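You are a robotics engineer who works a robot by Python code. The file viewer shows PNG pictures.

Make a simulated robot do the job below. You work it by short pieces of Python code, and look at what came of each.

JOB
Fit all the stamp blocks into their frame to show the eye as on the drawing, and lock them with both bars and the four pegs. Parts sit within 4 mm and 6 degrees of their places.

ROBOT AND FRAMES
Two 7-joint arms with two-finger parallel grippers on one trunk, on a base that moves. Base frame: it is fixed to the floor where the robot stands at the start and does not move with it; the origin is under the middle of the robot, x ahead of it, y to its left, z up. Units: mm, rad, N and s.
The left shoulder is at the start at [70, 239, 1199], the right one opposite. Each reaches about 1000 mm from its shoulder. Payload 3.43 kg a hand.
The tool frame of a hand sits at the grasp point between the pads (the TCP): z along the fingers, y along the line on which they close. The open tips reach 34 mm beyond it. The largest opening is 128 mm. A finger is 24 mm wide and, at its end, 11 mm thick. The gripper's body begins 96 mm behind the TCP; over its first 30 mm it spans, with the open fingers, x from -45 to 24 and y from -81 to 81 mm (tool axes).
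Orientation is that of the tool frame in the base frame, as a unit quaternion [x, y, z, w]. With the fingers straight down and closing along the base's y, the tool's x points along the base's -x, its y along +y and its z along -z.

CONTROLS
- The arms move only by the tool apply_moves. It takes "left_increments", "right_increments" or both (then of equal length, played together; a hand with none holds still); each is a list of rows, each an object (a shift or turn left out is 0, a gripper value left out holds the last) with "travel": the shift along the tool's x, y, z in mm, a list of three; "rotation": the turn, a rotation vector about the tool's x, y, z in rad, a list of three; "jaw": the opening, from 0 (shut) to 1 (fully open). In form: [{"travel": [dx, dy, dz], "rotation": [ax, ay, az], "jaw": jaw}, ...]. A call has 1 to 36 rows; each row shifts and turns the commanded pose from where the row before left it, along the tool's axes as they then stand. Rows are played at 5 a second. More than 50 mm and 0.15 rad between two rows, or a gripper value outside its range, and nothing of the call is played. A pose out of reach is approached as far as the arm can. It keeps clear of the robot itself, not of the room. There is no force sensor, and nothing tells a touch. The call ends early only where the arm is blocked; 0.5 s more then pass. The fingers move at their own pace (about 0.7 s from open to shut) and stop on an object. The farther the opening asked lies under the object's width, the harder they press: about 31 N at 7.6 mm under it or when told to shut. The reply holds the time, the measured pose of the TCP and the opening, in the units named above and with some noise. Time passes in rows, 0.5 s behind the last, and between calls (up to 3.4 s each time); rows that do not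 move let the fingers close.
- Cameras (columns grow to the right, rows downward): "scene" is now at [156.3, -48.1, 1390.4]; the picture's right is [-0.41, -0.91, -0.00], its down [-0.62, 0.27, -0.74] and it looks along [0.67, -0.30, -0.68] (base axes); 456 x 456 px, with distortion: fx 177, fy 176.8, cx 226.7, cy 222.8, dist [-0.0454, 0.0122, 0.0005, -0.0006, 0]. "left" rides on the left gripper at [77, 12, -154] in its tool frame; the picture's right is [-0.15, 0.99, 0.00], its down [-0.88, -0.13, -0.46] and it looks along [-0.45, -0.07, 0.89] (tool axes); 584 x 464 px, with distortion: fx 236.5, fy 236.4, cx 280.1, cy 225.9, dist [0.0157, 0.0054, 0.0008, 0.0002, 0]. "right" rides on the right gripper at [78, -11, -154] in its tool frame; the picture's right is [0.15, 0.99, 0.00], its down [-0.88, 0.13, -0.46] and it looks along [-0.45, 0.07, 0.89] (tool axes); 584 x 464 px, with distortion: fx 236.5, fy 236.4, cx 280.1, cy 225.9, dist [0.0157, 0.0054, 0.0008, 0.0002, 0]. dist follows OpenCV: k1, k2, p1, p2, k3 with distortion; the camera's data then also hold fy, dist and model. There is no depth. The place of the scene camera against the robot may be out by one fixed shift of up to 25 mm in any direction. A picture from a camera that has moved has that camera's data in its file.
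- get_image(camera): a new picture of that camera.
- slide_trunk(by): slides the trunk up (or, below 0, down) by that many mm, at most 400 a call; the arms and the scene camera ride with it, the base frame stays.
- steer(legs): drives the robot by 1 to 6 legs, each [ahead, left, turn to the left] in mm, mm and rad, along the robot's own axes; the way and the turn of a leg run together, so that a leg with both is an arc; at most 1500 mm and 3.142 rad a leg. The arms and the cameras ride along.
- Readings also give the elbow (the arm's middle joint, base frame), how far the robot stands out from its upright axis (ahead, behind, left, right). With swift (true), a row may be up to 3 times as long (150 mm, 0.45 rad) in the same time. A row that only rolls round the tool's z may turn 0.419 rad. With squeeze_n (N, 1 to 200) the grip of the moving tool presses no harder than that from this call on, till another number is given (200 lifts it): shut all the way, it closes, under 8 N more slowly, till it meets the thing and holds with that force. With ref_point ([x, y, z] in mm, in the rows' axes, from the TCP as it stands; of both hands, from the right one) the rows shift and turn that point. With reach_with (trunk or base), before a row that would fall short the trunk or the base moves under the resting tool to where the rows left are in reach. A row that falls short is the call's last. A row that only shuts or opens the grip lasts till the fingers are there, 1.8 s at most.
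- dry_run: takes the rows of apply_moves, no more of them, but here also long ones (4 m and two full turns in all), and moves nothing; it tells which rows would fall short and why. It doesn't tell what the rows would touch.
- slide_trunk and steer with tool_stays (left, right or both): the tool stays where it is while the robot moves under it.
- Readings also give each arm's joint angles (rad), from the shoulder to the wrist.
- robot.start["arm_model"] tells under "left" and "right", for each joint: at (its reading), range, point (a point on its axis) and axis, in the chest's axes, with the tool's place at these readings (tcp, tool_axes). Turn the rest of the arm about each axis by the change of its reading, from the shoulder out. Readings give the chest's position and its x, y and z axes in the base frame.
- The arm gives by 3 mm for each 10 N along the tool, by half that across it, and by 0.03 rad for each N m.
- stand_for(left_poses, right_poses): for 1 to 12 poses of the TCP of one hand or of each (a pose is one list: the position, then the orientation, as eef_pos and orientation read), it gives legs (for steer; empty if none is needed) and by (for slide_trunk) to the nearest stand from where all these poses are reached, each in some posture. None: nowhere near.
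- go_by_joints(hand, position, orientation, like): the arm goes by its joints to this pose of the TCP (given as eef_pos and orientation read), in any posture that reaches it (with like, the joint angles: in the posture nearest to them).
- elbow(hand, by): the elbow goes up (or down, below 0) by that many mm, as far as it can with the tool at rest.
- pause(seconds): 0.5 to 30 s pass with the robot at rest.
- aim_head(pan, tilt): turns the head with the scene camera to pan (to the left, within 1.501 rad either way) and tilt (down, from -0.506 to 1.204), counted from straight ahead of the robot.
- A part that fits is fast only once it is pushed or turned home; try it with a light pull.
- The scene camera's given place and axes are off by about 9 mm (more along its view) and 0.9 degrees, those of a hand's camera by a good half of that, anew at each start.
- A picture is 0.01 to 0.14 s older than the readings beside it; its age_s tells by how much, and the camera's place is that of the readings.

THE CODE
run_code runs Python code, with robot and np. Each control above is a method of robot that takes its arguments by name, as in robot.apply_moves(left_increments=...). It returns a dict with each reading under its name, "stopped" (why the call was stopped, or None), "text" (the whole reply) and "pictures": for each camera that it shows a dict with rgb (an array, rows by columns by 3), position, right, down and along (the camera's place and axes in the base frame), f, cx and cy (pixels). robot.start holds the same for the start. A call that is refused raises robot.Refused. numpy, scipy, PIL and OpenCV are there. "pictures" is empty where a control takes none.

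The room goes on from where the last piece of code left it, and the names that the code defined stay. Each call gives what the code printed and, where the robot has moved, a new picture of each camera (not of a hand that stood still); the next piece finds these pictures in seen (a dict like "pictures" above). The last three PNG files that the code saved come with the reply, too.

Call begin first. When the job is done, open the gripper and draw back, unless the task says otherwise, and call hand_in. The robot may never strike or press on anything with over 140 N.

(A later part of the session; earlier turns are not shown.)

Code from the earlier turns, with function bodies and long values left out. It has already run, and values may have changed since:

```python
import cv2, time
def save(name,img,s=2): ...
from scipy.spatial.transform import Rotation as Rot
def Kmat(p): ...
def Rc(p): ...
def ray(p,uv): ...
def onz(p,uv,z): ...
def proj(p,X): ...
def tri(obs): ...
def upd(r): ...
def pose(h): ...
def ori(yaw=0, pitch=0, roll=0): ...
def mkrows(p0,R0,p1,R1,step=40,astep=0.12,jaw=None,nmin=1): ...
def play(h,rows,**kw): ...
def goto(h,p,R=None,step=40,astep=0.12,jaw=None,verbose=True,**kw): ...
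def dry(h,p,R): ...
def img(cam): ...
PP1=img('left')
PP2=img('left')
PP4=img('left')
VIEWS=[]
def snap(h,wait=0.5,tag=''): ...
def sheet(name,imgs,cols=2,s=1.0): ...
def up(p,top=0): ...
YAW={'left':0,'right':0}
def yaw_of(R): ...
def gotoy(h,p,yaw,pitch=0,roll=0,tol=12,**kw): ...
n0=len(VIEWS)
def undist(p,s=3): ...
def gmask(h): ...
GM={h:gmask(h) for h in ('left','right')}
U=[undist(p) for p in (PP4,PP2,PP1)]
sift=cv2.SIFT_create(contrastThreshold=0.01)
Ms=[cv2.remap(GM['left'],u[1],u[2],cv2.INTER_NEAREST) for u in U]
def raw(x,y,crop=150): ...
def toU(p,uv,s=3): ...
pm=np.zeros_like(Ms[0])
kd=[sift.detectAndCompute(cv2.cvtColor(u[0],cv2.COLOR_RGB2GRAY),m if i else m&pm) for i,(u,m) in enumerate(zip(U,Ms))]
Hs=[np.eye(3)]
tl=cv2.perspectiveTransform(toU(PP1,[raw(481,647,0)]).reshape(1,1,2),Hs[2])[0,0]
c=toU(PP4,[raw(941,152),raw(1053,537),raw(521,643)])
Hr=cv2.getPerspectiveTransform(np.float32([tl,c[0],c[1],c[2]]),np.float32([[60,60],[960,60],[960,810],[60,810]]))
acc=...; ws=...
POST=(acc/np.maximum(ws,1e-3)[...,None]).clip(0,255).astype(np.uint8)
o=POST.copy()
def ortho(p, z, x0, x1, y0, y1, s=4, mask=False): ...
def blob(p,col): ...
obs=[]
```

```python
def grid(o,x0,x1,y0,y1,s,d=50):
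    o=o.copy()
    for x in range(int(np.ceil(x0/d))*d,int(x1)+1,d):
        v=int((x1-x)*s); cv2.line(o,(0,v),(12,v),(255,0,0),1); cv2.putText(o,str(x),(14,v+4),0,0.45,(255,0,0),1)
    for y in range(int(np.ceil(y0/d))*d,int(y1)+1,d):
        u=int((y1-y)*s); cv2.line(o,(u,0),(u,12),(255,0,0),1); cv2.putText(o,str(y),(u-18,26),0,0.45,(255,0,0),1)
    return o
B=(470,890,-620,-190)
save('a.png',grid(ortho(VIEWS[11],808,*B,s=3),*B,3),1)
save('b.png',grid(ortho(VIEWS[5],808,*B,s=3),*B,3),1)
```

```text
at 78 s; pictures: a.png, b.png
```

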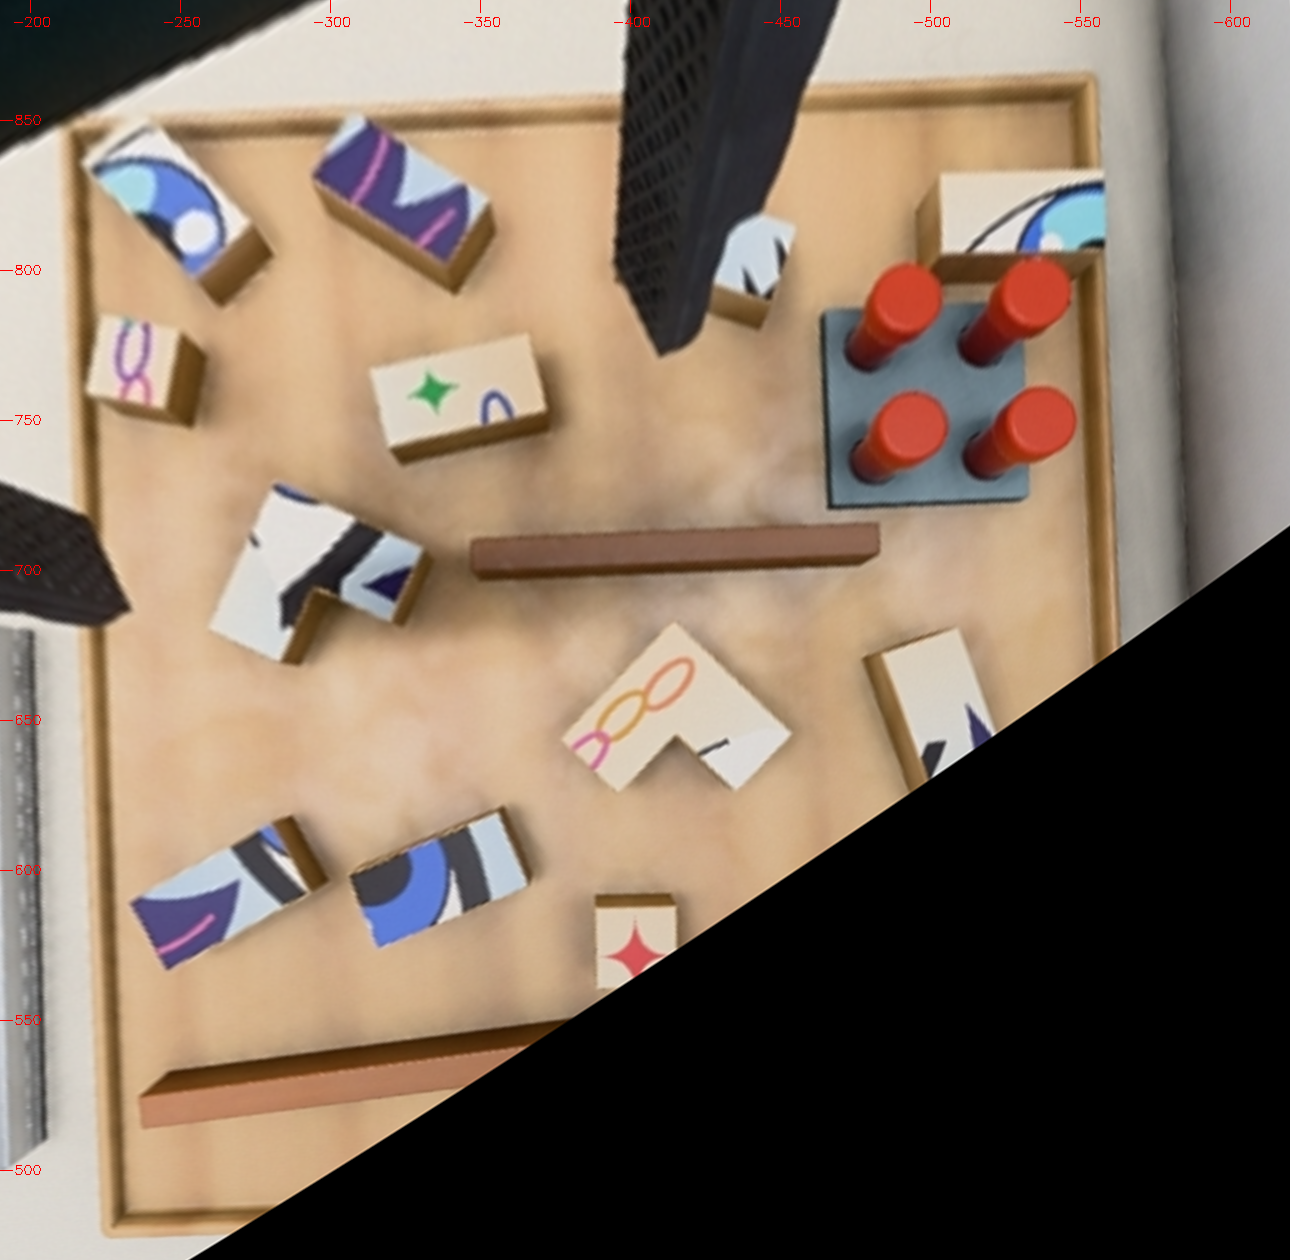

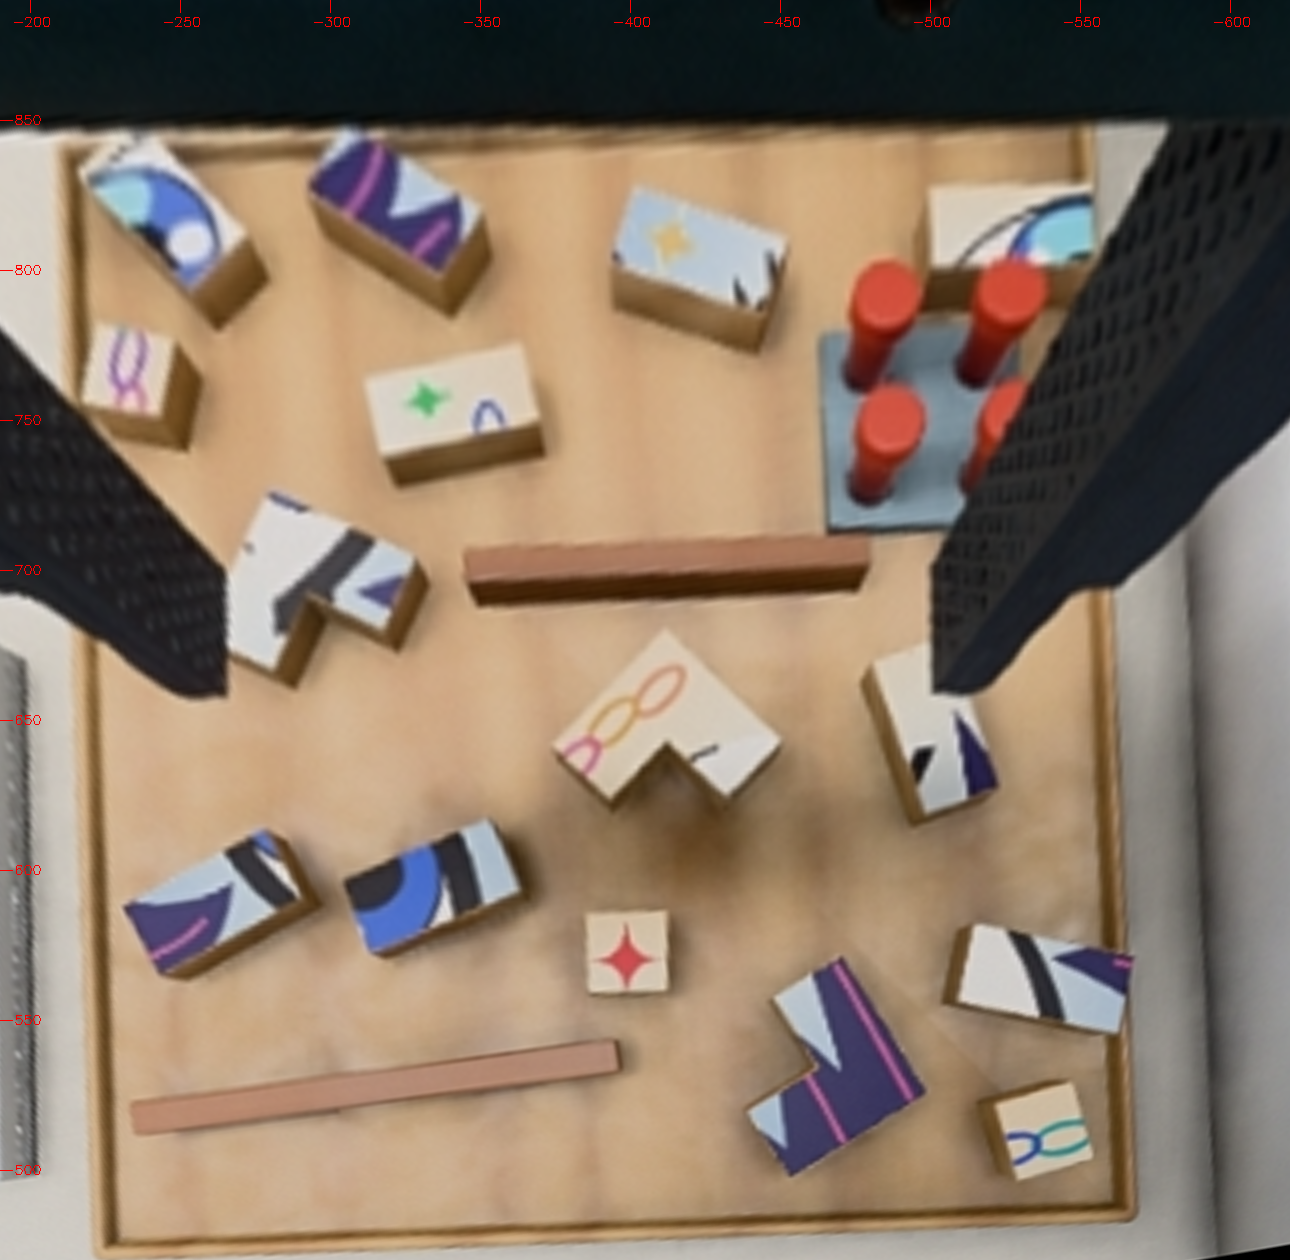

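```python
LAY=["AAIHHY","ANIJOY","MNKJOO","MCKLLG","RCCPTG"]
CELLS={}
for r_,row in enumerate(LAY):
    for c_,ch in enumerate(row): CELLS.setdefault(ch,[]).append((r_,c_))
CELL=27.0
def bcen(b):
    a=np.array(CELLS[b]); return (a.min(0)+a.max(0)+1)/2   # bbox centre (v,u)
# local frame: x = up in the drawing, y = left in the drawing, origin = bbox centre
def inblock(b,lx,ly,m=0.0):
    v0,u0=bcen(b); ok=None
    for dx in (-m,m):
        for dy in (-m,m):
            v=np.floor(v0-(lx+dx)/CELL);u=np.floor(u0-(ly+dy)/CELL)
            k=np.zeros(np.shape(lx),bool)
            for r_,c_ in CELLS[b]: k|=(v==r_)&(u==c_)
            ok=k if ok is None else ok&k
    return ok
def bpts(b,m=1.0,d=0.5):
    g=np.arange(-CELL,CELL,d)+d/2; X,Y=np.meshgrid(g,g,indexing='ij'); k=inblock(b,X,Y,m); return np.c_[X[k],Y[k]]
def samp(im,uv):
    uv=np.asarray(uv,np.float32); n=len(uv); pad=(-n)%500
    u=np.r_[uv,np.zeros((pad,2),np.float32)].reshape(-1,500,2)
    o=cv2.remap(im,u[...,0].copy(),u[...,1].copy(),cv2.INTER_LINEAR)
    return o.reshape(n+pad,-1)[:n]
POSTf=POST.astype(np.float32)
def tmpl(b,L):
    v0,u0=bcen(b); uv=np.c_[60+150*(u0-L[:,1]/CELL),60+150*(v0-L[:,0]/CELL)]
    return samp(POSTf,uv)
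def R2(t): t=np.radians(t); return np.array([[np.cos(t),-np.sin(t)],[np.sin(t),np.cos(t)]])
def l2w(ps,L,z): return np.c_[np.array(L)@R2(ps[2]).T+ps[:2],np.full(len(L),z)]
def ncc(a,b):
    a=a-a.mean(0);b=b-b.mean(0); return (a*b).sum()/np.sqrt((a*a).sum()*(b*b).sum()+1e-9)
init={'A':(818,1058),'R':(627,952),'C':(667,740),'P':(128,367),'T':(1045,1130),'G':(452,392),'Y':(700,247),'H':(397,200),'I':(215,900),'J':(436,885),'K':(162,207),'L':(1012,226),'M':(942,730),'N':(1046,978),'O':(310,590)}
from scipy.optimize import minimize,least_squares
BP={}
p=VIEWS[5]; imf=p['rgb'].astype(np.float32)
for b,(px,py) in init.items():
    c0=np.array([890-py/3,-190-px/3]); L=bpts(b,1.5,1.5); T=tmpl(b,L); ok=T.sum(1)>15; L=L[ok];T=T[ok]
    f=lambda ps:-ncc(T,samp(imf,proj(p,l2w(np.array(ps),L,808))))
    c=sorted([(f([c0[0]+dx,c0[1]+dy,t]),c0[0]+dx,c0[1]+dy,t) for t in range(0,360,6) for dx in (-4,-2,0,2,4) for dy in (-4,-2,0,2,4)])
    x0=np.array(c[0][1:]); r=minimize(f,x0,method='Nelder-Mead',options={'initial_simplex':np.r_[[x0],x0+np.diag([1,1,3])],'xatol':.02})
    alt=[k for k in c if abs((k[3]-r.x[2]+180)%360-180)>40][0]
    BP[b]=r.x; print(b,r.x,round(-r.fun,3),'next best',round(-alt[0],3),alt[3])
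```

```text
A [ 534.014 -461.973  211.307] 0.985 next best 0.379 252
R [ 572.503 -399.24   180.304] 0.975 next best 0.853 270
C [ 642.529 -412.299  225.408] 0.89 next best 0.343 0
P [ 766.607 -232.478   78.487] 0.849 next best 0.467 258
T [ 512.742 -538.443  196.127] 0.976 next best 0.218 156
G [ 756.934 -340.335  102.872] 0.901 next best 0.201 144
Y [ 806.941 -422.526   72.315] 0.845 next best 0.251 12
H [ 823.129 -320.948  147.367] 0.956 next best 0.396 192
I [ 589.34  -260.407  119.206] 0.984 next best 0.333 162
J [ 594.804 -333.852  291.648] 0.984 next best 0.487 204
K [ 822.231 -243.795  225.167] 0.876 next best 0.348 90
L [ 815.336 -527.667  180.691] 0.903 next best 0.154 222
M [ 647.94  -500.616  206.063] 0.782 next best 0.579 288
N [ 563.724 -539.037  258.624] 0.99 next best 0.388 78
O [ 691.572 -293.851  245.958] 0.896 next best 0.393 90
at 78 s; pictures: none, as the robot has not moved
```

```python
HE={'left':np.zeros(6),'right':np.zeros(6)}   # correction in camera axes: shift, rotvec
def cal(p,he=None,dv=None):
    he=HE[p['h']] if he is None else he
    if dv is not None: he=he+dv
    U_,_,Vt=np.linalg.svd(p['R0']); R0=U_@Vt
    R=R0@Rot.from_rotvec(he[3:]).as_matrix()
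    q=dict(p); q['position']=p['pos0']+R0@he[:3]; q['right'],q['down'],q['along']=R[:,0],R[:,1],R[:,2]; return q
TP={b:bpts(b,1.0,0.75) for b in CELLS}
TT={}
for b in CELLS:
    T=tmpl(b,TP[b]); ok=T.sum(1)>15; TT[b]=(TP[b][ok],T[ok])
ZT=803.
def vis(p,X,mask=None):
    uv=proj(p,X); m=GM[p['h']] if mask is None else mask
    ins=(uv[:,0]>2)&(uv[:,0]<581)&(uv[:,1]>2)&(uv[:,1]<461)
    o=np.zeros(len(X),bool); o[ins]=m[uv[ins,1].astype(int),uv[ins,0].astype(int)]>0; return o
def fitblock(p,b,ps0,z,rng=6,trng=0,mask=None,minvis=0.9,step=1.5):
    L,T=TT[b]; imf=p['rgb'].astype(np.float32); ps0=np.array(ps0,float)
    ok=vis(p,l2w(ps0,L,z),mask)
    if ok.mean()<minvis: return None,0
    L=L[ok];T=T[ok]
    Ls,Ts=L[::5],T[::5]
    f=lambda ps,L=L,T=T:-ncc(T,samp(imf,proj(p,l2w(np.array(ps),L,z))))
    g=np.arange(-rng,rng+.01,step); ts=np.arange(-trng,trng+.01,4) if trng else [0]
    x0=min([ps0+[dx,dy,dt] for dx in g for dy in g for dt in ts],key=lambda x:f(x,Ls,Ts))
    r=minimize(f,x0,method='Nelder-Mead',options={'initial_simplex':np.r_[[x0],x0+np.diag([.7,.7,2])],'xatol':.02,'fatol':1e-5})
    return r.x,-r.fun
def anchors(b):
    L=TT[b][0]; c=L.mean(0); w,V=np.linalg.eigh(np.cov(L.T)); a=V[:,1]*np.sqrt(w[1]); return np.array([c+a,c-a])
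def measure(views,rng,thr):
    M=[]
    for p in views:
        q=cal(p)
        for b in CELLS:
            ps,s=fitblock(q,b,BP[b],ZT,rng)
            if ps is not None and s>thr: M.append((p['i'],b,proj(q,l2w(ps,anchors(b),ZT)),s,ps))
    return M
names=list(CELLS)
def ba(M,hands=('right','left'),sv=(0.3,0.001)):
    global ZT
    vs=sorted({m[0] for m in M}); AN={b:anchors(b) for b in names}
    x0=np.r_[HE['right'],HE['left'],ZT,np.concatenate([BP[b] for b in names]),np.zeros(6*len(vs))]
    def res(x):
        he={'right':x[:6],'left':x[6:12]}; bp=x[13:13+45].reshape(-1,3); dv=x[58:].reshape(-1,6)
        Q={i:cal(VIEWS[i],he[VIEWS[i]['h']],dv[k]) for k,i in enumerate(vs)}
        r=[(proj(Q[i],l2w(bp[names.index(b)],AN[b],x[12]))-uv).ravel()/0.3 for i,b,uv,s,_ in M]
        return np.r_[np.concatenate(r),x[:12]/np.tile([6,6,6,.012,.012,.012],2),(dv/np.repeat(sv,3)).ravel()]
    r=least_squares(res,x0,loss='soft_l1',f_scale=2,x_scale='jac',max_nfev=25); x=r.x
    HE['right']=x[:6];HE['left']=x[6:12];ZT=x[12]
    for k,b in enumerate(names): BP[b]=x[13+3*k:16+3*k]
    e=r.fun[:4*len(M)]*.3; sd=np.sqrt(np.diag(np.linalg.inv(r.jac.T@r.jac)))
    print('rms px',np.sqrt((e**2).mean()),'n',len(M),'ZT',ZT,sd[12]); print(HE['right'][:3],np.degrees(HE['right'][3:]),sd[:3],np.degrees(sd[3:6])); print(HE['left'][:3],np.degrees(HE['left'][3:]),sd[6:9])
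    return {i:x[58+6*k:64+6*k] for k,i in enumerate(vs)},e
t0=time.time()
M=measure(VIEWS,9,0.75); dv,e=ba(M); print(time.time()-t0)
```

```text
rms px 0.17641157532653734 n 132 ZT 804.7716712762023 2.255867110832766
[-3.586  0.009  0.898] [-0.267 -0.074  0.461] [0.257 1.048 2.044] [0.051 0.041 0.056]
[ 0.505 -4.828  1.295] [0.009 0.089 0.388] [0.544 1.168 1.945]
34.64447331428528
at 78 s; pictures: none, as the robot has not moved
```

```python
n0=len(VIEWS)
for pos,yaw,pit,rol in [([640,-380,930],-180,-25,0),([620,-340,900],-90,30,0),([640,-380,930],-90,-25,0),([620,-380,910],-20,35,0),([600,-100,880],-20,30,0),([600,-80,870],0,0,0),([640,-80,880],0,-20,0),([600,-150,880],-90,25,0)]:
    p0,_=pose('right')
    if np.linalg.norm(p0[:2]-pos[:2])>150: gotoy('right',(p0+pos)/2+[0,0,30],(YAW['right']+yaw)/2,0,verbose=False)
    t=dry('right',pos,ori(yaw,pit,rol))
    if 'every row' not in t: print(pos,t); continue
    gotoy('right',pos,yaw,pit,rol); p=snap('right'); print(p['q'])
sheet('a.png',[up(p,140) for p in VIEWS[n0:n0+4]],2,1.4)
sheet('b.png',[up(p,140) for p in VIEWS[n0+4:]],2,1.4)
```

```text
right at [ 639.8 -380.8  930.3] err [-0.2 -0.8  0.3] rot err [-0.05   0.514  0.224] w 127.7
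[1.326, 1.105, -1.401, 1.944, -2.019, 1.279, 0.878]
right at [ 621.2 -339.3  901.4] err [1.2 0.7 1.4] rot err [ 0.158 -0.439 -0.386] w 127.7
[1.552, 0.688, -1.778, 1.717, -1.888, 1.803, -0.527]
right at [ 641.9 -380.2  929.2] err [ 1.9 -0.2 -0.8] rot err [0.066 0.343 0.325] w 127.7
[1.41, 1.025, -1.45, 1.452, -1.246, 1.374, -1.197]
right at [ 618.1 -379.   909.6] err [-1.9  1.  -0.4] rot err [ 0.083 -0.375 -0.007] w 127.7
[1.461, 1.091, -1.698, 2.129, -2.361, 1.34, -1.609]
right at [ 601.9 -100.1  880.2] err [ 1.9 -0.1  0.2] rot err [-0.142  0.117 -0.317] w 127.7
[1.484, 0.438, -1.77, 2.03, -2.232, 1.613, -1.14]
right at [599.5 -80.2 868.1] err [-0.5 -0.2 -1.9] rot err [0.229 0.    0.344] w 127.7
[1.475, 0.442, -1.662, 1.717, -1.681, 1.447, -1.861]
right at [641.1 -78.9 881.5] err [1.1 1.1 1.5] rot err [-0.133  0.149 -0.093] w 127.7
[1.459, 0.279, -1.63, 1.192, -1.368, 1.663, -2.224]
right at [ 599.5 -151.9  879. ] err [-0.5 -1.9 -1. ] rot err [ 0.092 -0.255 -0.026] w 127.7
[1.559, 0.356, -1.831, 1.672, -1.721, 1.731, -0.239]
at 103 s; pictures: scene, right, a.png, b.png
```

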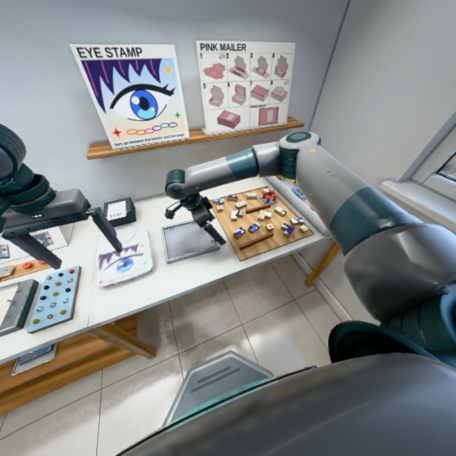

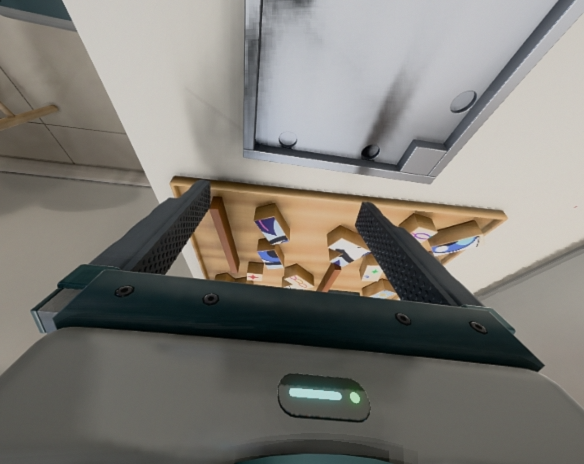

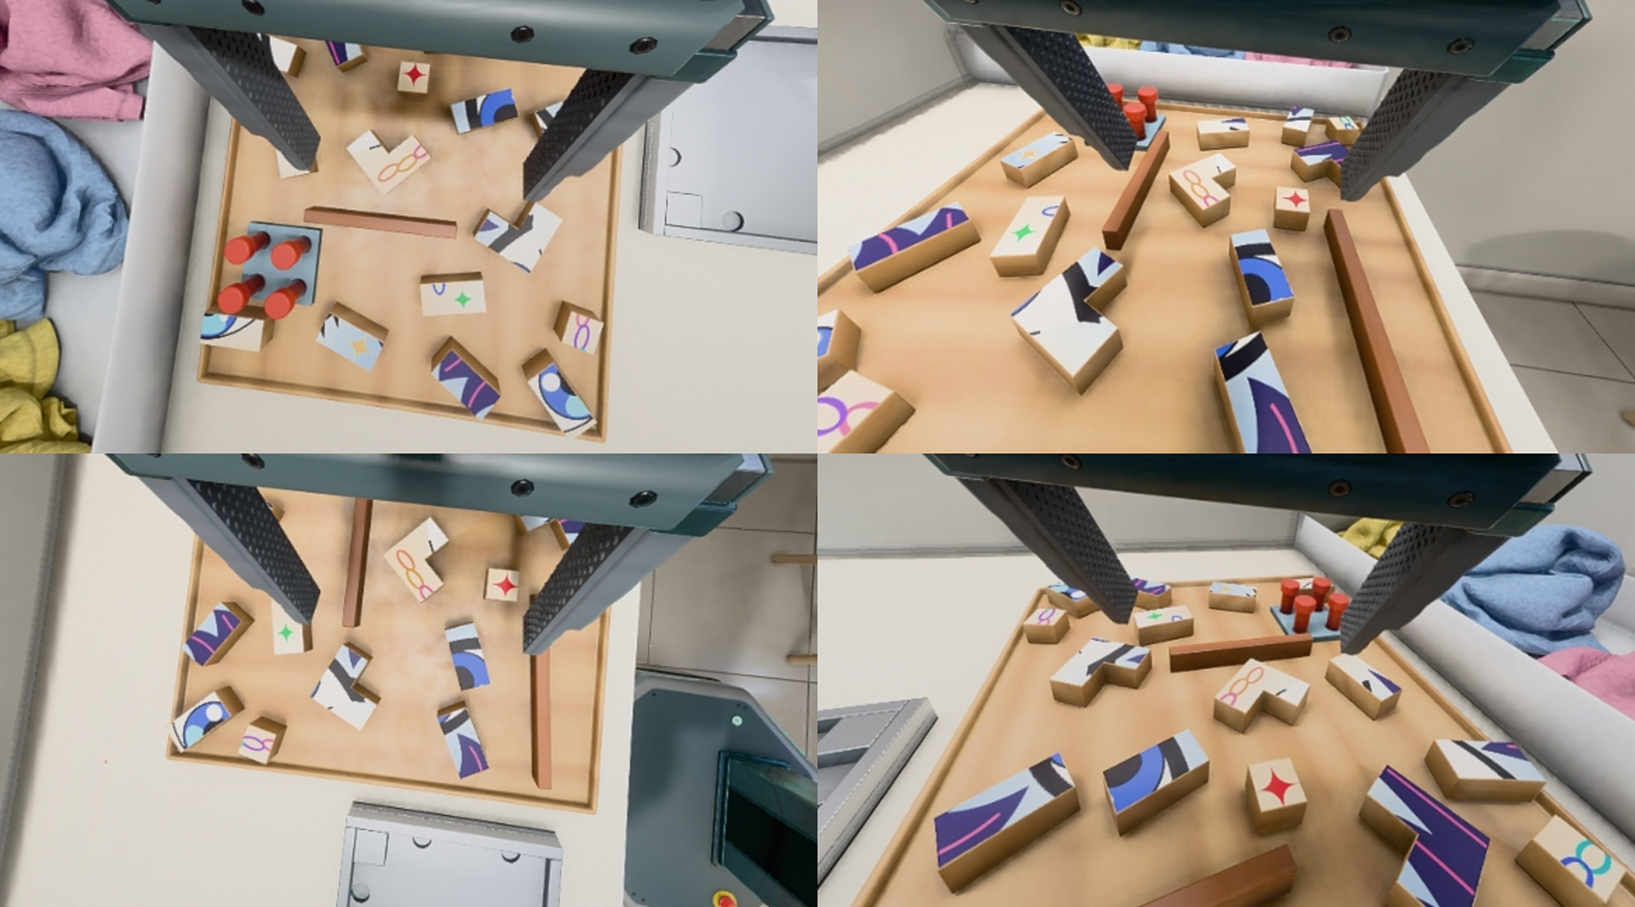

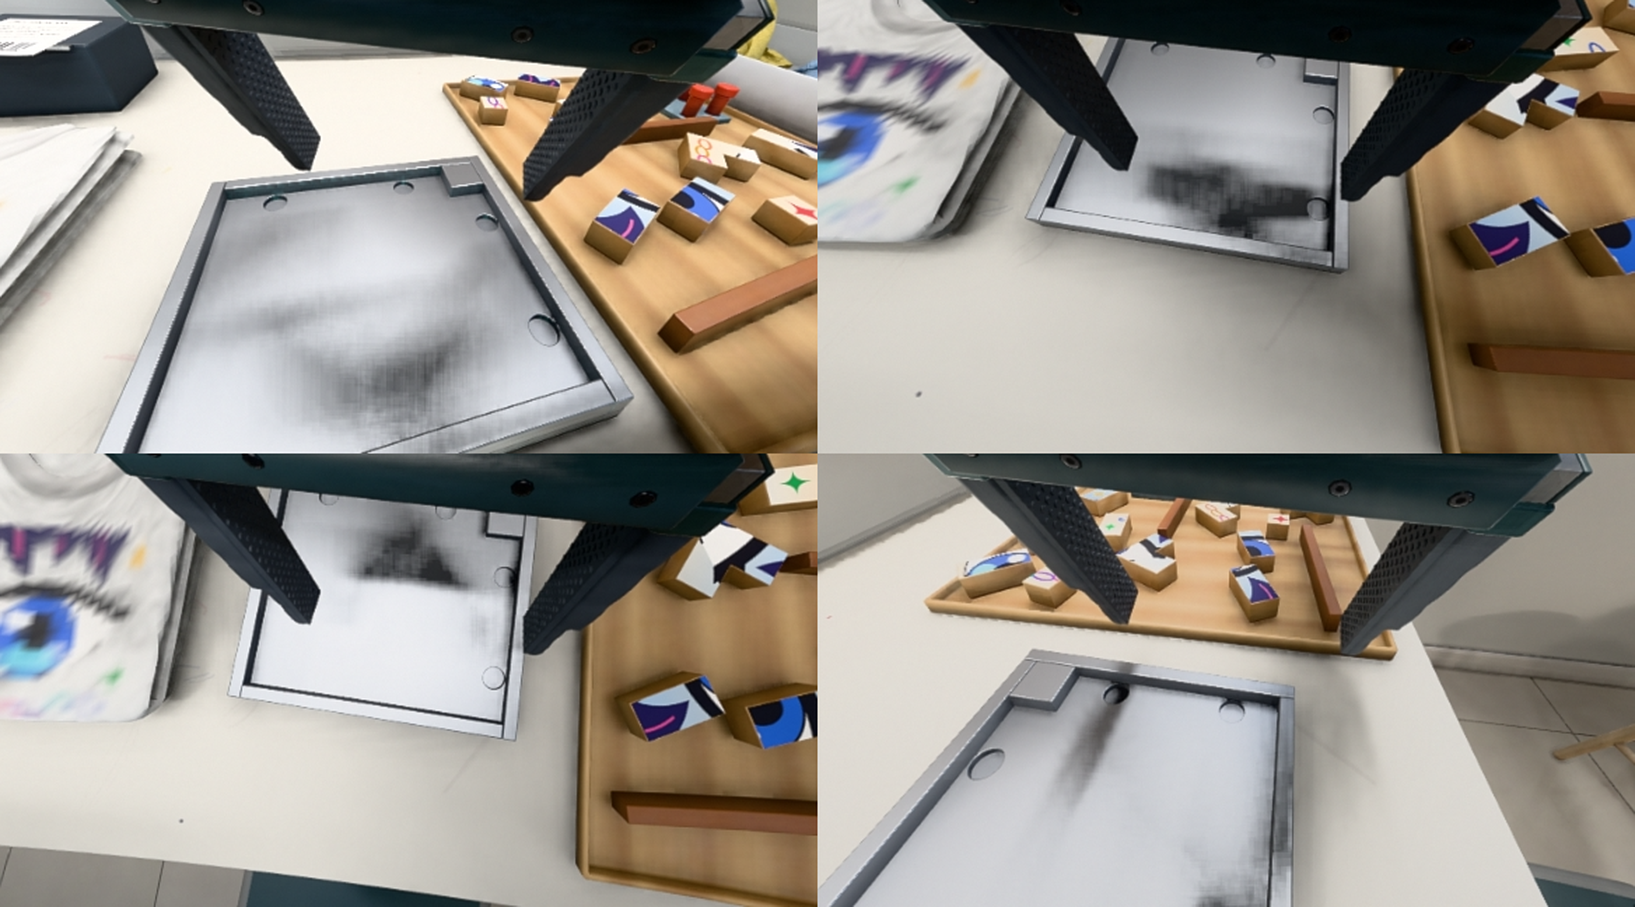

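```python
M=measure(VIEWS,4.5,0.75); DV,e=ba(M)
for i,d in DV.items(): print(i,d[:3],np.degrees(d[3:]))
def avgblock(b,half=35,s=6):
    g=half-(np.arange(2*half*s)+.5)/s; X,Y=np.meshgrid(g,g,indexing='ij'); L=np.c_[X.ravel(),Y.ravel()]
    st=[]
    for i,bb,uv,sc,ps in M:
        if bb==b and VIEWS[i]['h']=='right':
            q=cal(VIEWS[i],dv=DV[i]); d=np.r_[BP[b][:2],ZT]-q['position']
            if -d[2]/np.linalg.norm(d)<0.6: continue
            st.append(samp(q['rgb'].astype(np.float32),proj(q,l2w(BP[b],L,ZT))))
    return np.median(st,0).reshape(2*half*s,2*half*s,3),len(st)
AV={b:avgblock(b) for b in names}
def outline(b):
    v0,u0=bcen(b); E=[]
    for r_,c_ in CELLS[b]:
        for (dr,dc),(a,bb) in {(-1,0):((0,0),(0,1)),(1,0):((1,0),(1,1)),(0,-1):((0,0),(1,0)),(0,1):((0,1),(1,1))}.items():
            if (r_+dr,c_+dc) not in CELLS[b]: E.append([[(v0-r_-k[0])*CELL,(u0-c_-k[1])*CELL] for k in (a,bb)])
    return np.array(E)
ims=[]
for b in names:
    o=AV[b][0].clip(0,255).astype(np.uint8).copy()
    for s_ in outline(b):
        for pt in s_: cv2.drawMarker(o,(int(round((35-pt[1])*6-.5)),int(round((35-pt[0])*6-.5))),(0,255,0),0,10,1)
    cv2.putText(o,b+' %d'%AV[b][1],(5,25),0,0.8,(255,0,0),2); ims.append(o)
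sheet('a.png',ims,4,0.9)
```

```text
rms px 0.09127989329569632 n 187 ZT 808.7253063762151 0.3937009073512138
[-4.911  1.833 -2.825] [-0.405  0.055  0.405] [0.158 0.269 0.378] [0.033 0.03  0.035]
[-0.33  -2.175 -2.22 ] [0.003 0.195 0.389] [0.411 0.5   0.514]
0 [0.148 0.006 0.047] [-0.009  0.016  0.011]
1 [-0.193  0.112 -0.187] [-0.018 -0.071 -0.013]
2 [ 0.142 -0.107  0.075] [ 0.027  0.035 -0.001]
3 [-0.256 -0.147 -0.208] [ 0.038 -0.031 -0.018]
4 [0.139 0.129 0.271] [-0.038  0.046  0.024]
5 [-0.276  0.48  -0.879] [-0.104 -0.023 -0.124]
6 [-0.058 -0.221  0.315] [0.007 0.008 0.064]
7 [-0.604  0.031 -0.153] [-0.005 -0.052 -0.038]
8 [0.304 0.085 0.476] [-0.013  0.03   0.009]
9 [0.109 0.022 0.076] [-0.006  0.029 -0.048]
10 [ 0.079 -0.386  0.309] [0.049 0.049 0.041]
11 [ 0.441 -0.014  0.179] [-0.016  0.085  0.003]
12 [ 0.038 -0.216 -0.382] [ 0.059 -0.004  0.081]
13 [-0.293  0.124 -0.591] [ 0.008 -0.036 -0.038]
14 [ 0.203  0.385 -0.288] [-0.042  0.037  0.062]
15 [ 0.135 -0.032  0.697] [-0.005 -0.038 -0.001]
17 [ 0.459 -0.018 -0.559] [0.018 0.168 0.023]
18 [-0.322 -0.031  0.689] [-0.01  -0.114 -0.02 ]
19 [ 0.061 -0.155 -0.838] [ 0.04  -0.005  0.042]
20 [-0.489  0.652 -0.657] [-0.039 -0.059 -0.034]
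21 [ 0.294 -0.051  0.44 ] [ 0.02   0.084 -0.002]
22 [-0.232  0.133  0.293] [-0.038 -0.078  0.007]
23 [-0.286 -0.422  0.063] [ 0.026 -0.052 -0.009]
24 [0.497 0.513 0.271] [-0.104  0.163 -0.026]
25 [-0.004  0.071  0.018] [-0.01   0.002 -0.009]
26 [-0.273 -0.518 -0.405] [ 0.093 -0.098  0.034]
27 [ 0.133 -0.232  0.33 ] [ 0.045 -0.001 -0.026]
at 103 s; pictures: a.png
```

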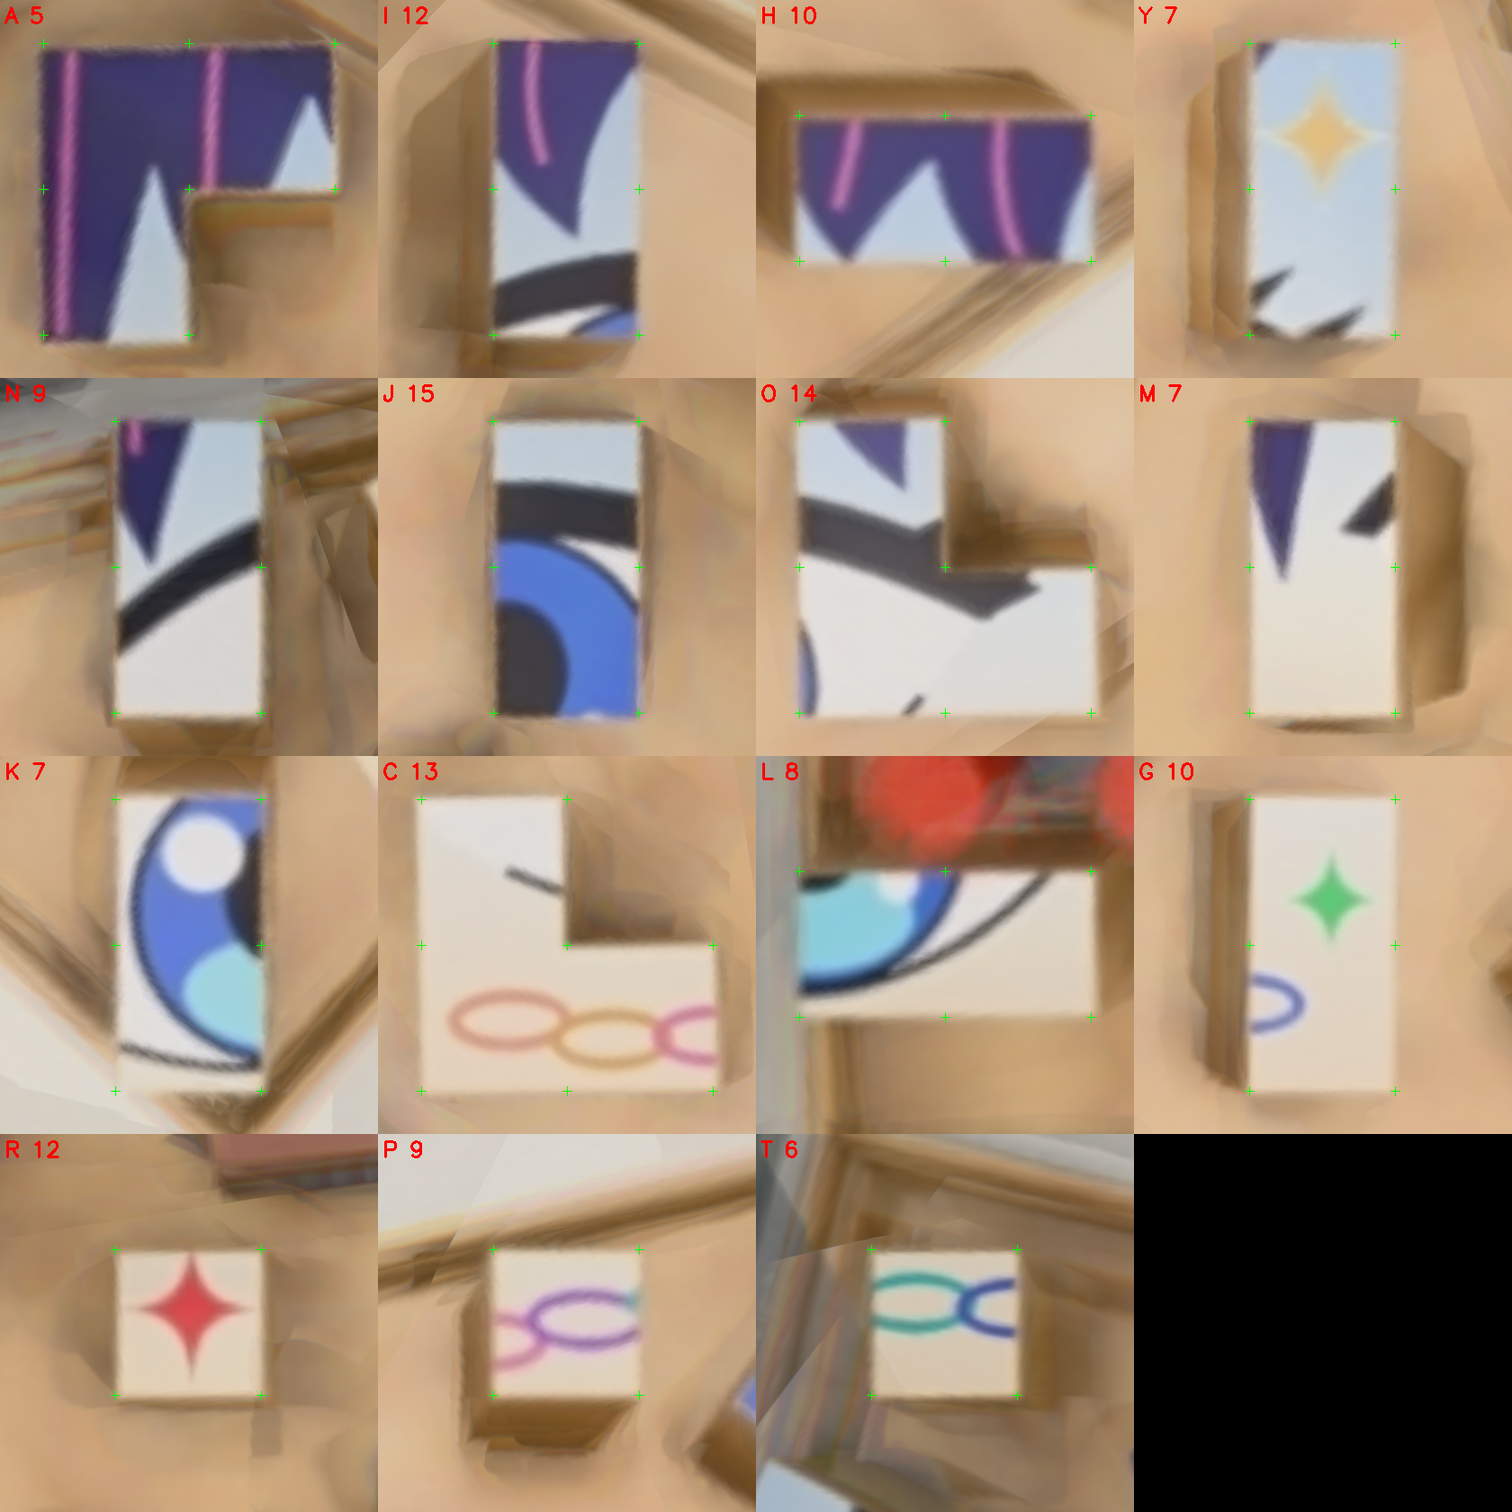

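```python
def edges_of(b):
    # merged straight edges with outward normals
    E=outline(b); out=[]
    for a,c in E:
        m=(a+c)/2; t=(c-a)/np.linalg.norm(c-a); n=np.array([t[1],-t[0]])
        if inblock(b,np.array([m[0]+n[0]*2]),np.array([m[1]+n[1]*2]))[0]: n=-n
        out.append((a,c,n))
    return out
def edgefit(b,A,half=35,s=6):
    A=A.astype(np.float32); rows=[];y=[]
    for a,c,n in edges_of(b):
        for lo,hi in ((.1,.37),(.37,.63),(.63,.9)):
            ts=np.linspace(lo,hi,15); ds=np.arange(-2.5,2.51,.1)
            Pp=(a+(c-a)*ts[:,None])[:,None,:]+ds[None,:,None]*n
            uv=np.c_[((half-Pp[...,1])*s-.5).ravel(),((half-Pp[...,0])*s-.5).ravel()]
            v=samp(A,uv).reshape(len(ts),len(ds),3)
            # blueness separates wood from print
            g=np.abs(np.gradient(v[...,2]-0.5*v[...,0],axis=1)).mean(0)
            k=g.argmax(); w=np.clip(g-0.5*g[k],0,None)*(np.abs(ds-ds[k])<1); d=(w*ds).sum()/w.sum()
            m=a+(c-a)*(lo+hi)/2
            rows.append([n[0],n[1],np.radians(1)*(m[0]*n[1]-m[1]*n[0]),m@n/CELL,1]);y.append(d)
    return np.array(rows),np.array(y)
EF={b:edgefit(b,AV[b][0]) for b in names}
def solve_edges():
    def res(x): return np.concatenate([EF[b][0]@np.r_[x[2+3*k:5+3*k],x[:2]]-EF[b][1] for k,b in enumerate(names)])
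    r=least_squares(res,np.zeros(47),loss='soft_l1',f_scale=.15); print('pitch',CELL+r.x[0],'edge out',r.x[1],'res',np.median(np.abs(r.fun)))
    return r.x
xe=solve_edges(); print(xe[2:].reshape(-1,3))
```

```text
pitch 27.87914651955978 edge out -0.4082997511268936 res 0.17117808285144978
[[-1.102 -0.038  1.396]
 [-0.381  0.23  -1.017]
 [ 0.252  0.083  0.684]
 [ 0.143  0.187 -0.72 ]
 [-0.385  0.134 -0.144]
 [-0.71   0.178 -0.158]
 [ 0.083 -0.49   0.312]
 [-0.426 -0.108  0.192]
 [ 0.283 -0.379  0.368]
 [ 0.267  0.011  1.239]
 [ 0.131 -0.356  0.607]
 [ 0.14   0.129 -0.657]
 [-0.173 -0.319  0.057]
 [-0.141  0.422  0.143]
 [-0.255 -0.191 -0.301]]
at 103 s; pictures: none, as the robot has not moved
```

```python
def retemplate(xe,newcell):
    global CELL
    for k,b in enumerate(names):
        d=xe[2+3*k:5+3*k]; BP[b]=np.r_[BP[b][:2]+R2(BP[b][2])@d[:2],BP[b][2]+d[2]]
    CELL=newcell
    for b in names:
        AV[b]=avgblock(b); L=bpts(b,1.2,0.7)
        TT[b]=(L,samp(AV[b][0].astype(np.float32),np.c_[(35-L[:,1])*6-.5,(35-L[:,0])*6-.5]))
for it in range(2):
    retemplate(xe,28.0)
    M=measure(VIEWS,1.5,0.85); DV,e=ba(M)
    AV={b:avgblock(b) for b in names}
    EF={b:edgefit(b,AV[b][0]) for b in names}; xe=solve_edges()
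print(xe[2:].reshape(-1,3))
for i,d in DV.items(): print(i,d[:3],np.degrees(d[3:]))
```

```text
rms px 0.08861550357261887 n 187 ZT 808.7493924526042 0.39189657458534716
[-4.936  1.939 -2.904] [-0.387  0.057  0.408] [0.158 0.269 0.375] [0.033 0.03  0.035]
[-0.461 -2.371 -2.239] [-0.025  0.213  0.382] [0.41  0.5   0.509]
pitch 27.917880995504937 edge out -0.44184633262811646 res 0.17928352354190846
rms px 0.08510004277237602 n 187 ZT 808.739115483703 0.3927604201113969
[-4.933  1.947 -2.91 ] [-0.385  0.057  0.405] [0.158 0.269 0.375] [0.033 0.03  0.035]
[-0.478 -2.387 -2.277] [-0.026  0.217  0.381] [0.41  0.5   0.512]
pitch 27.82553437876918 edge out -0.39346519983203104 res 0.16927663881007457
[[ 0.196 -0.091 -0.499]
 [ 0.025 -0.054 -0.092]
 [-0.021  0.14   0.126]
 [ 0.007  0.038  0.025]
 [-0.023 -0.043  0.126]
 [ 0.166  0.14   0.34 ]
 [-0.068  0.032  0.024]
 [-0.006 -0.021  0.032]
 [ 0.113  0.001  0.084]
 [ 0.008  0.107 -0.147]
 [ 0.019 -0.071  0.087]
 [-0.052  0.037  0.011]
 [ 0.056 -0.025  0.198]
 [ 0.001 -0.078 -0.118]
 [-0.02  -0.019 -0.032]]
0 [0.148 0.004 0.038] [-0.009  0.014  0.008]
1 [-0.191  0.132 -0.186] [-0.021 -0.07  -0.016]
2 [ 0.144 -0.135  0.083] [0.033 0.036 0.   ]
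3 [-0.253 -0.132 -0.186] [ 0.04  -0.031 -0.015]
4 [0.135 0.125 0.249] [-0.042  0.046  0.025]
5 [-0.288  0.507 -0.88 ] [-0.104 -0.022 -0.125]
6 [-0.055 -0.251  0.279] [0.014 0.012 0.063]
7 [-0.642  0.029 -0.17 ] [-0.003 -0.052 -0.043]
8 [0.28  0.081 0.459] [-0.013  0.027  0.006]
9 [0.128 0.032 0.049] [-0.005  0.03  -0.043]
10 [ 0.108 -0.358  0.302] [0.047 0.045 0.035]
11 [0.434 0.005 0.156] [-0.016  0.084  0.007]
12 [ 0.042 -0.207 -0.365] [ 0.056 -0.01   0.083]
13 [-0.306  0.139 -0.542] [ 0.009 -0.031 -0.029]
14 [ 0.194  0.384 -0.257] [-0.045  0.037  0.06 ]
15 [ 0.116 -0.046  0.62 ] [ 0.002 -0.038 -0.007]
17 [ 0.375 -0.013 -0.612] [0.022 0.162 0.023]
18 [-0.296 -0.031  0.682] [-0.01  -0.116 -0.013]
19 [ 0.085 -0.133 -0.944] [ 0.041 -0.003  0.045]
20 [-0.444  0.64  -0.654] [-0.039 -0.063 -0.034]
21 [ 0.319 -0.063  0.367] [ 0.009  0.072 -0.011]
22 [-0.224  0.146  0.306] [-0.042 -0.074  0.003]
23 [-0.294 -0.422  0.096] [ 0.026 -0.054 -0.009]
24 [0.531 0.461 0.345] [-0.111  0.153 -0.017]
25 [0.022 0.06  0.037] [-0.009  0.008 -0.007]
26 [-0.296 -0.536 -0.339] [ 0.1   -0.087  0.032]
27 [ 0.098 -0.249  0.329] [ 0.046 -0.    -0.027]
at 103 s; pictures: none, as the robot has not moved
```

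```python
def CV(i): return cal(VIEWS[i],dv=DV.get(i))
BF=(485,700,-200,40)
ims=[grid(ortho(CV(i),800,*BF,s=3),*BF,3,20) for i in (24,17,16,27)]
sheet('a.png',ims,2,1)
save('b.png',VIEWS[24]['rgb'][::-1,::-1][230:464,50:480].copy(),3.5)
```

```text
at 103 s; pictures: a.png, b.png
```

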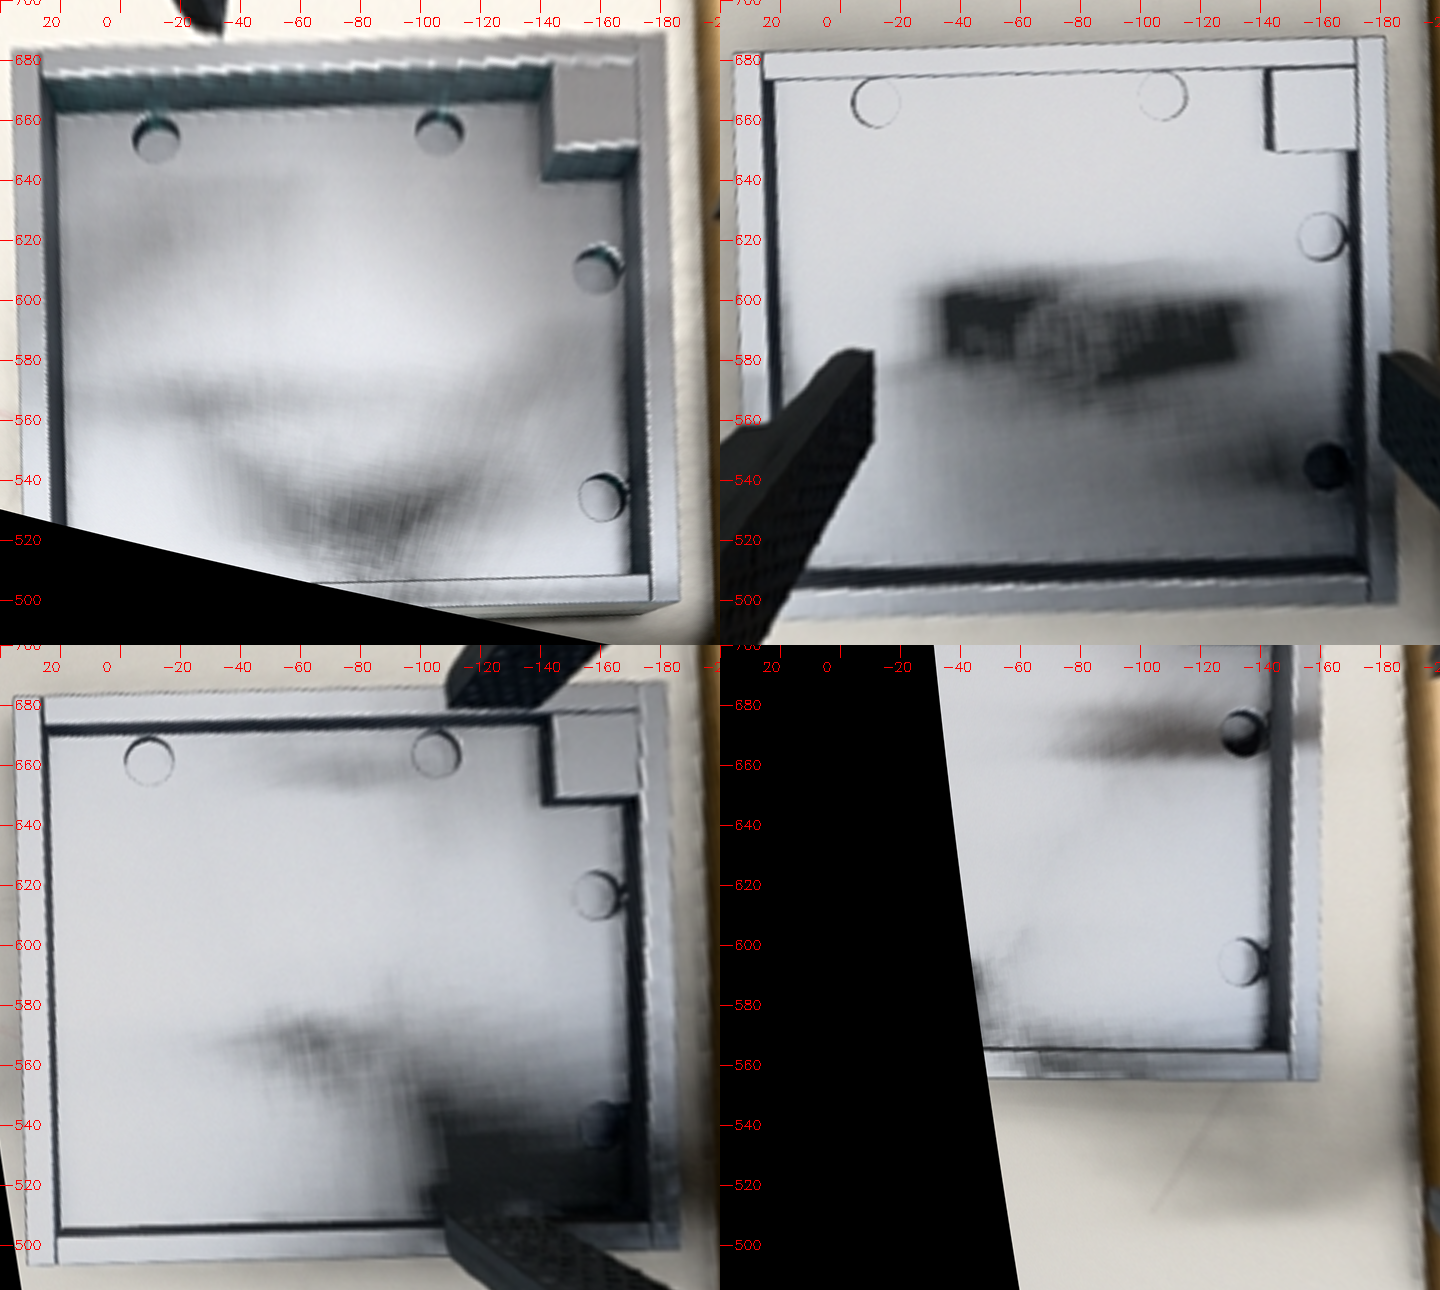

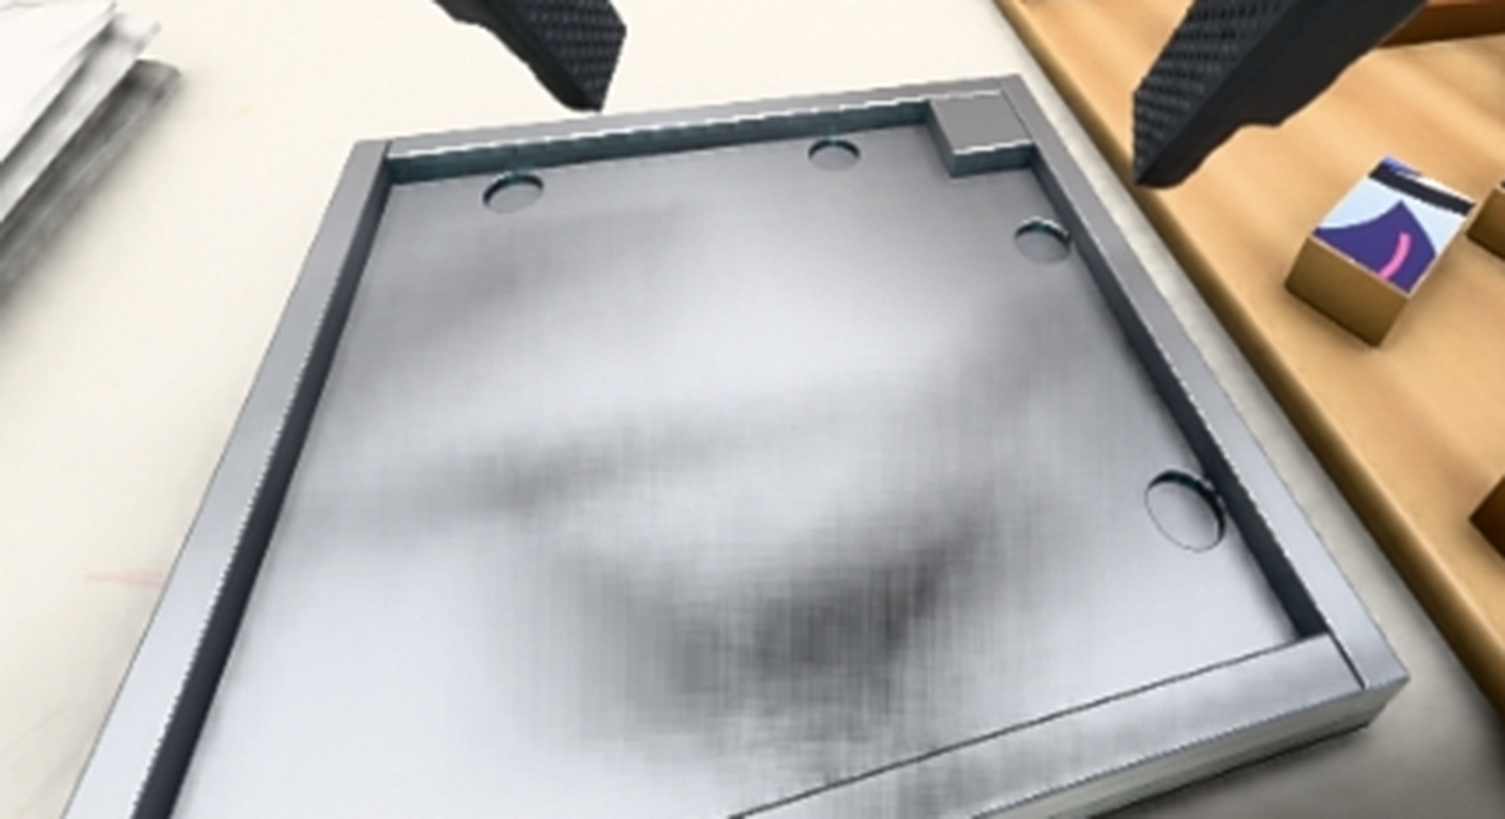

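```python
print(onz(CV(27),(244,156),800),onz(CV(27),(431,183),800))
def fromortho(i,px,py,z=800,Bx=BF,s=3):
    q=CV(i); return (q,proj(q,np.array([Bx[1]-(px+.5)/s,Bx[3]-(py*0+0)/s,z])))
def ob(i,u,v,z=800,Bx=BF,s=3):
    q=CV(i); return (q,proj(q,np.array([Bx[1]-(v+.5)/s,Bx[3]-(u+.5)/s,z])))
for nm,a,b,c in [('h1',(156,139),(876,102),(149,761)),('h2',(439,132),(1163,96),(436,753)),('h3',(597,270),(1321,237),(595,895)),('h4',(602,497),(1327,466),(601,1123)),('blk',(555,151),(1274,151),(554,797))]:
    print(nm,tri([ob(24,*a),ob(17,b[0]-720,b[1]),ob(16,c[0],c[1]-645)]))
save('a.png',grid(ortho(CV(27),800,*BF,s=4),*BF,4,20),1)
```

```text
[ 555.816 -158.437  800.   ] [ 745.186 -159.597  800.   ]
h1 (array([665.51 ,  -9.105, 788.763]), [array([-0.3, -0.1]), array([-0.3,  0.2]), array([ 0.3, -0. ])])
h2 (array([ 667.845, -109.129,  789.12 ]), [array([-0.1,  0. ]), array([-0.2, -0.1]), array([-0.,  0.])])
h3 (array([ 618.618, -164.412,  789.369]), [array([ 0.2, -0.2]), array([0.1, 0.2]), array([0.1, 0.1])])
h4 (array([ 538.92 , -166.671,  788.795]), [array([0.2, 0.1]), array([ 0.1, -0. ]), array([-0.1, -0. ])])
blk (array([ 649.372, -144.962,  799.955]), [array([ 0.1, -0.1]), array([0.1, 0.2]), array([0.1, 0.1])])
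at 103 s; pictures: a.png
```

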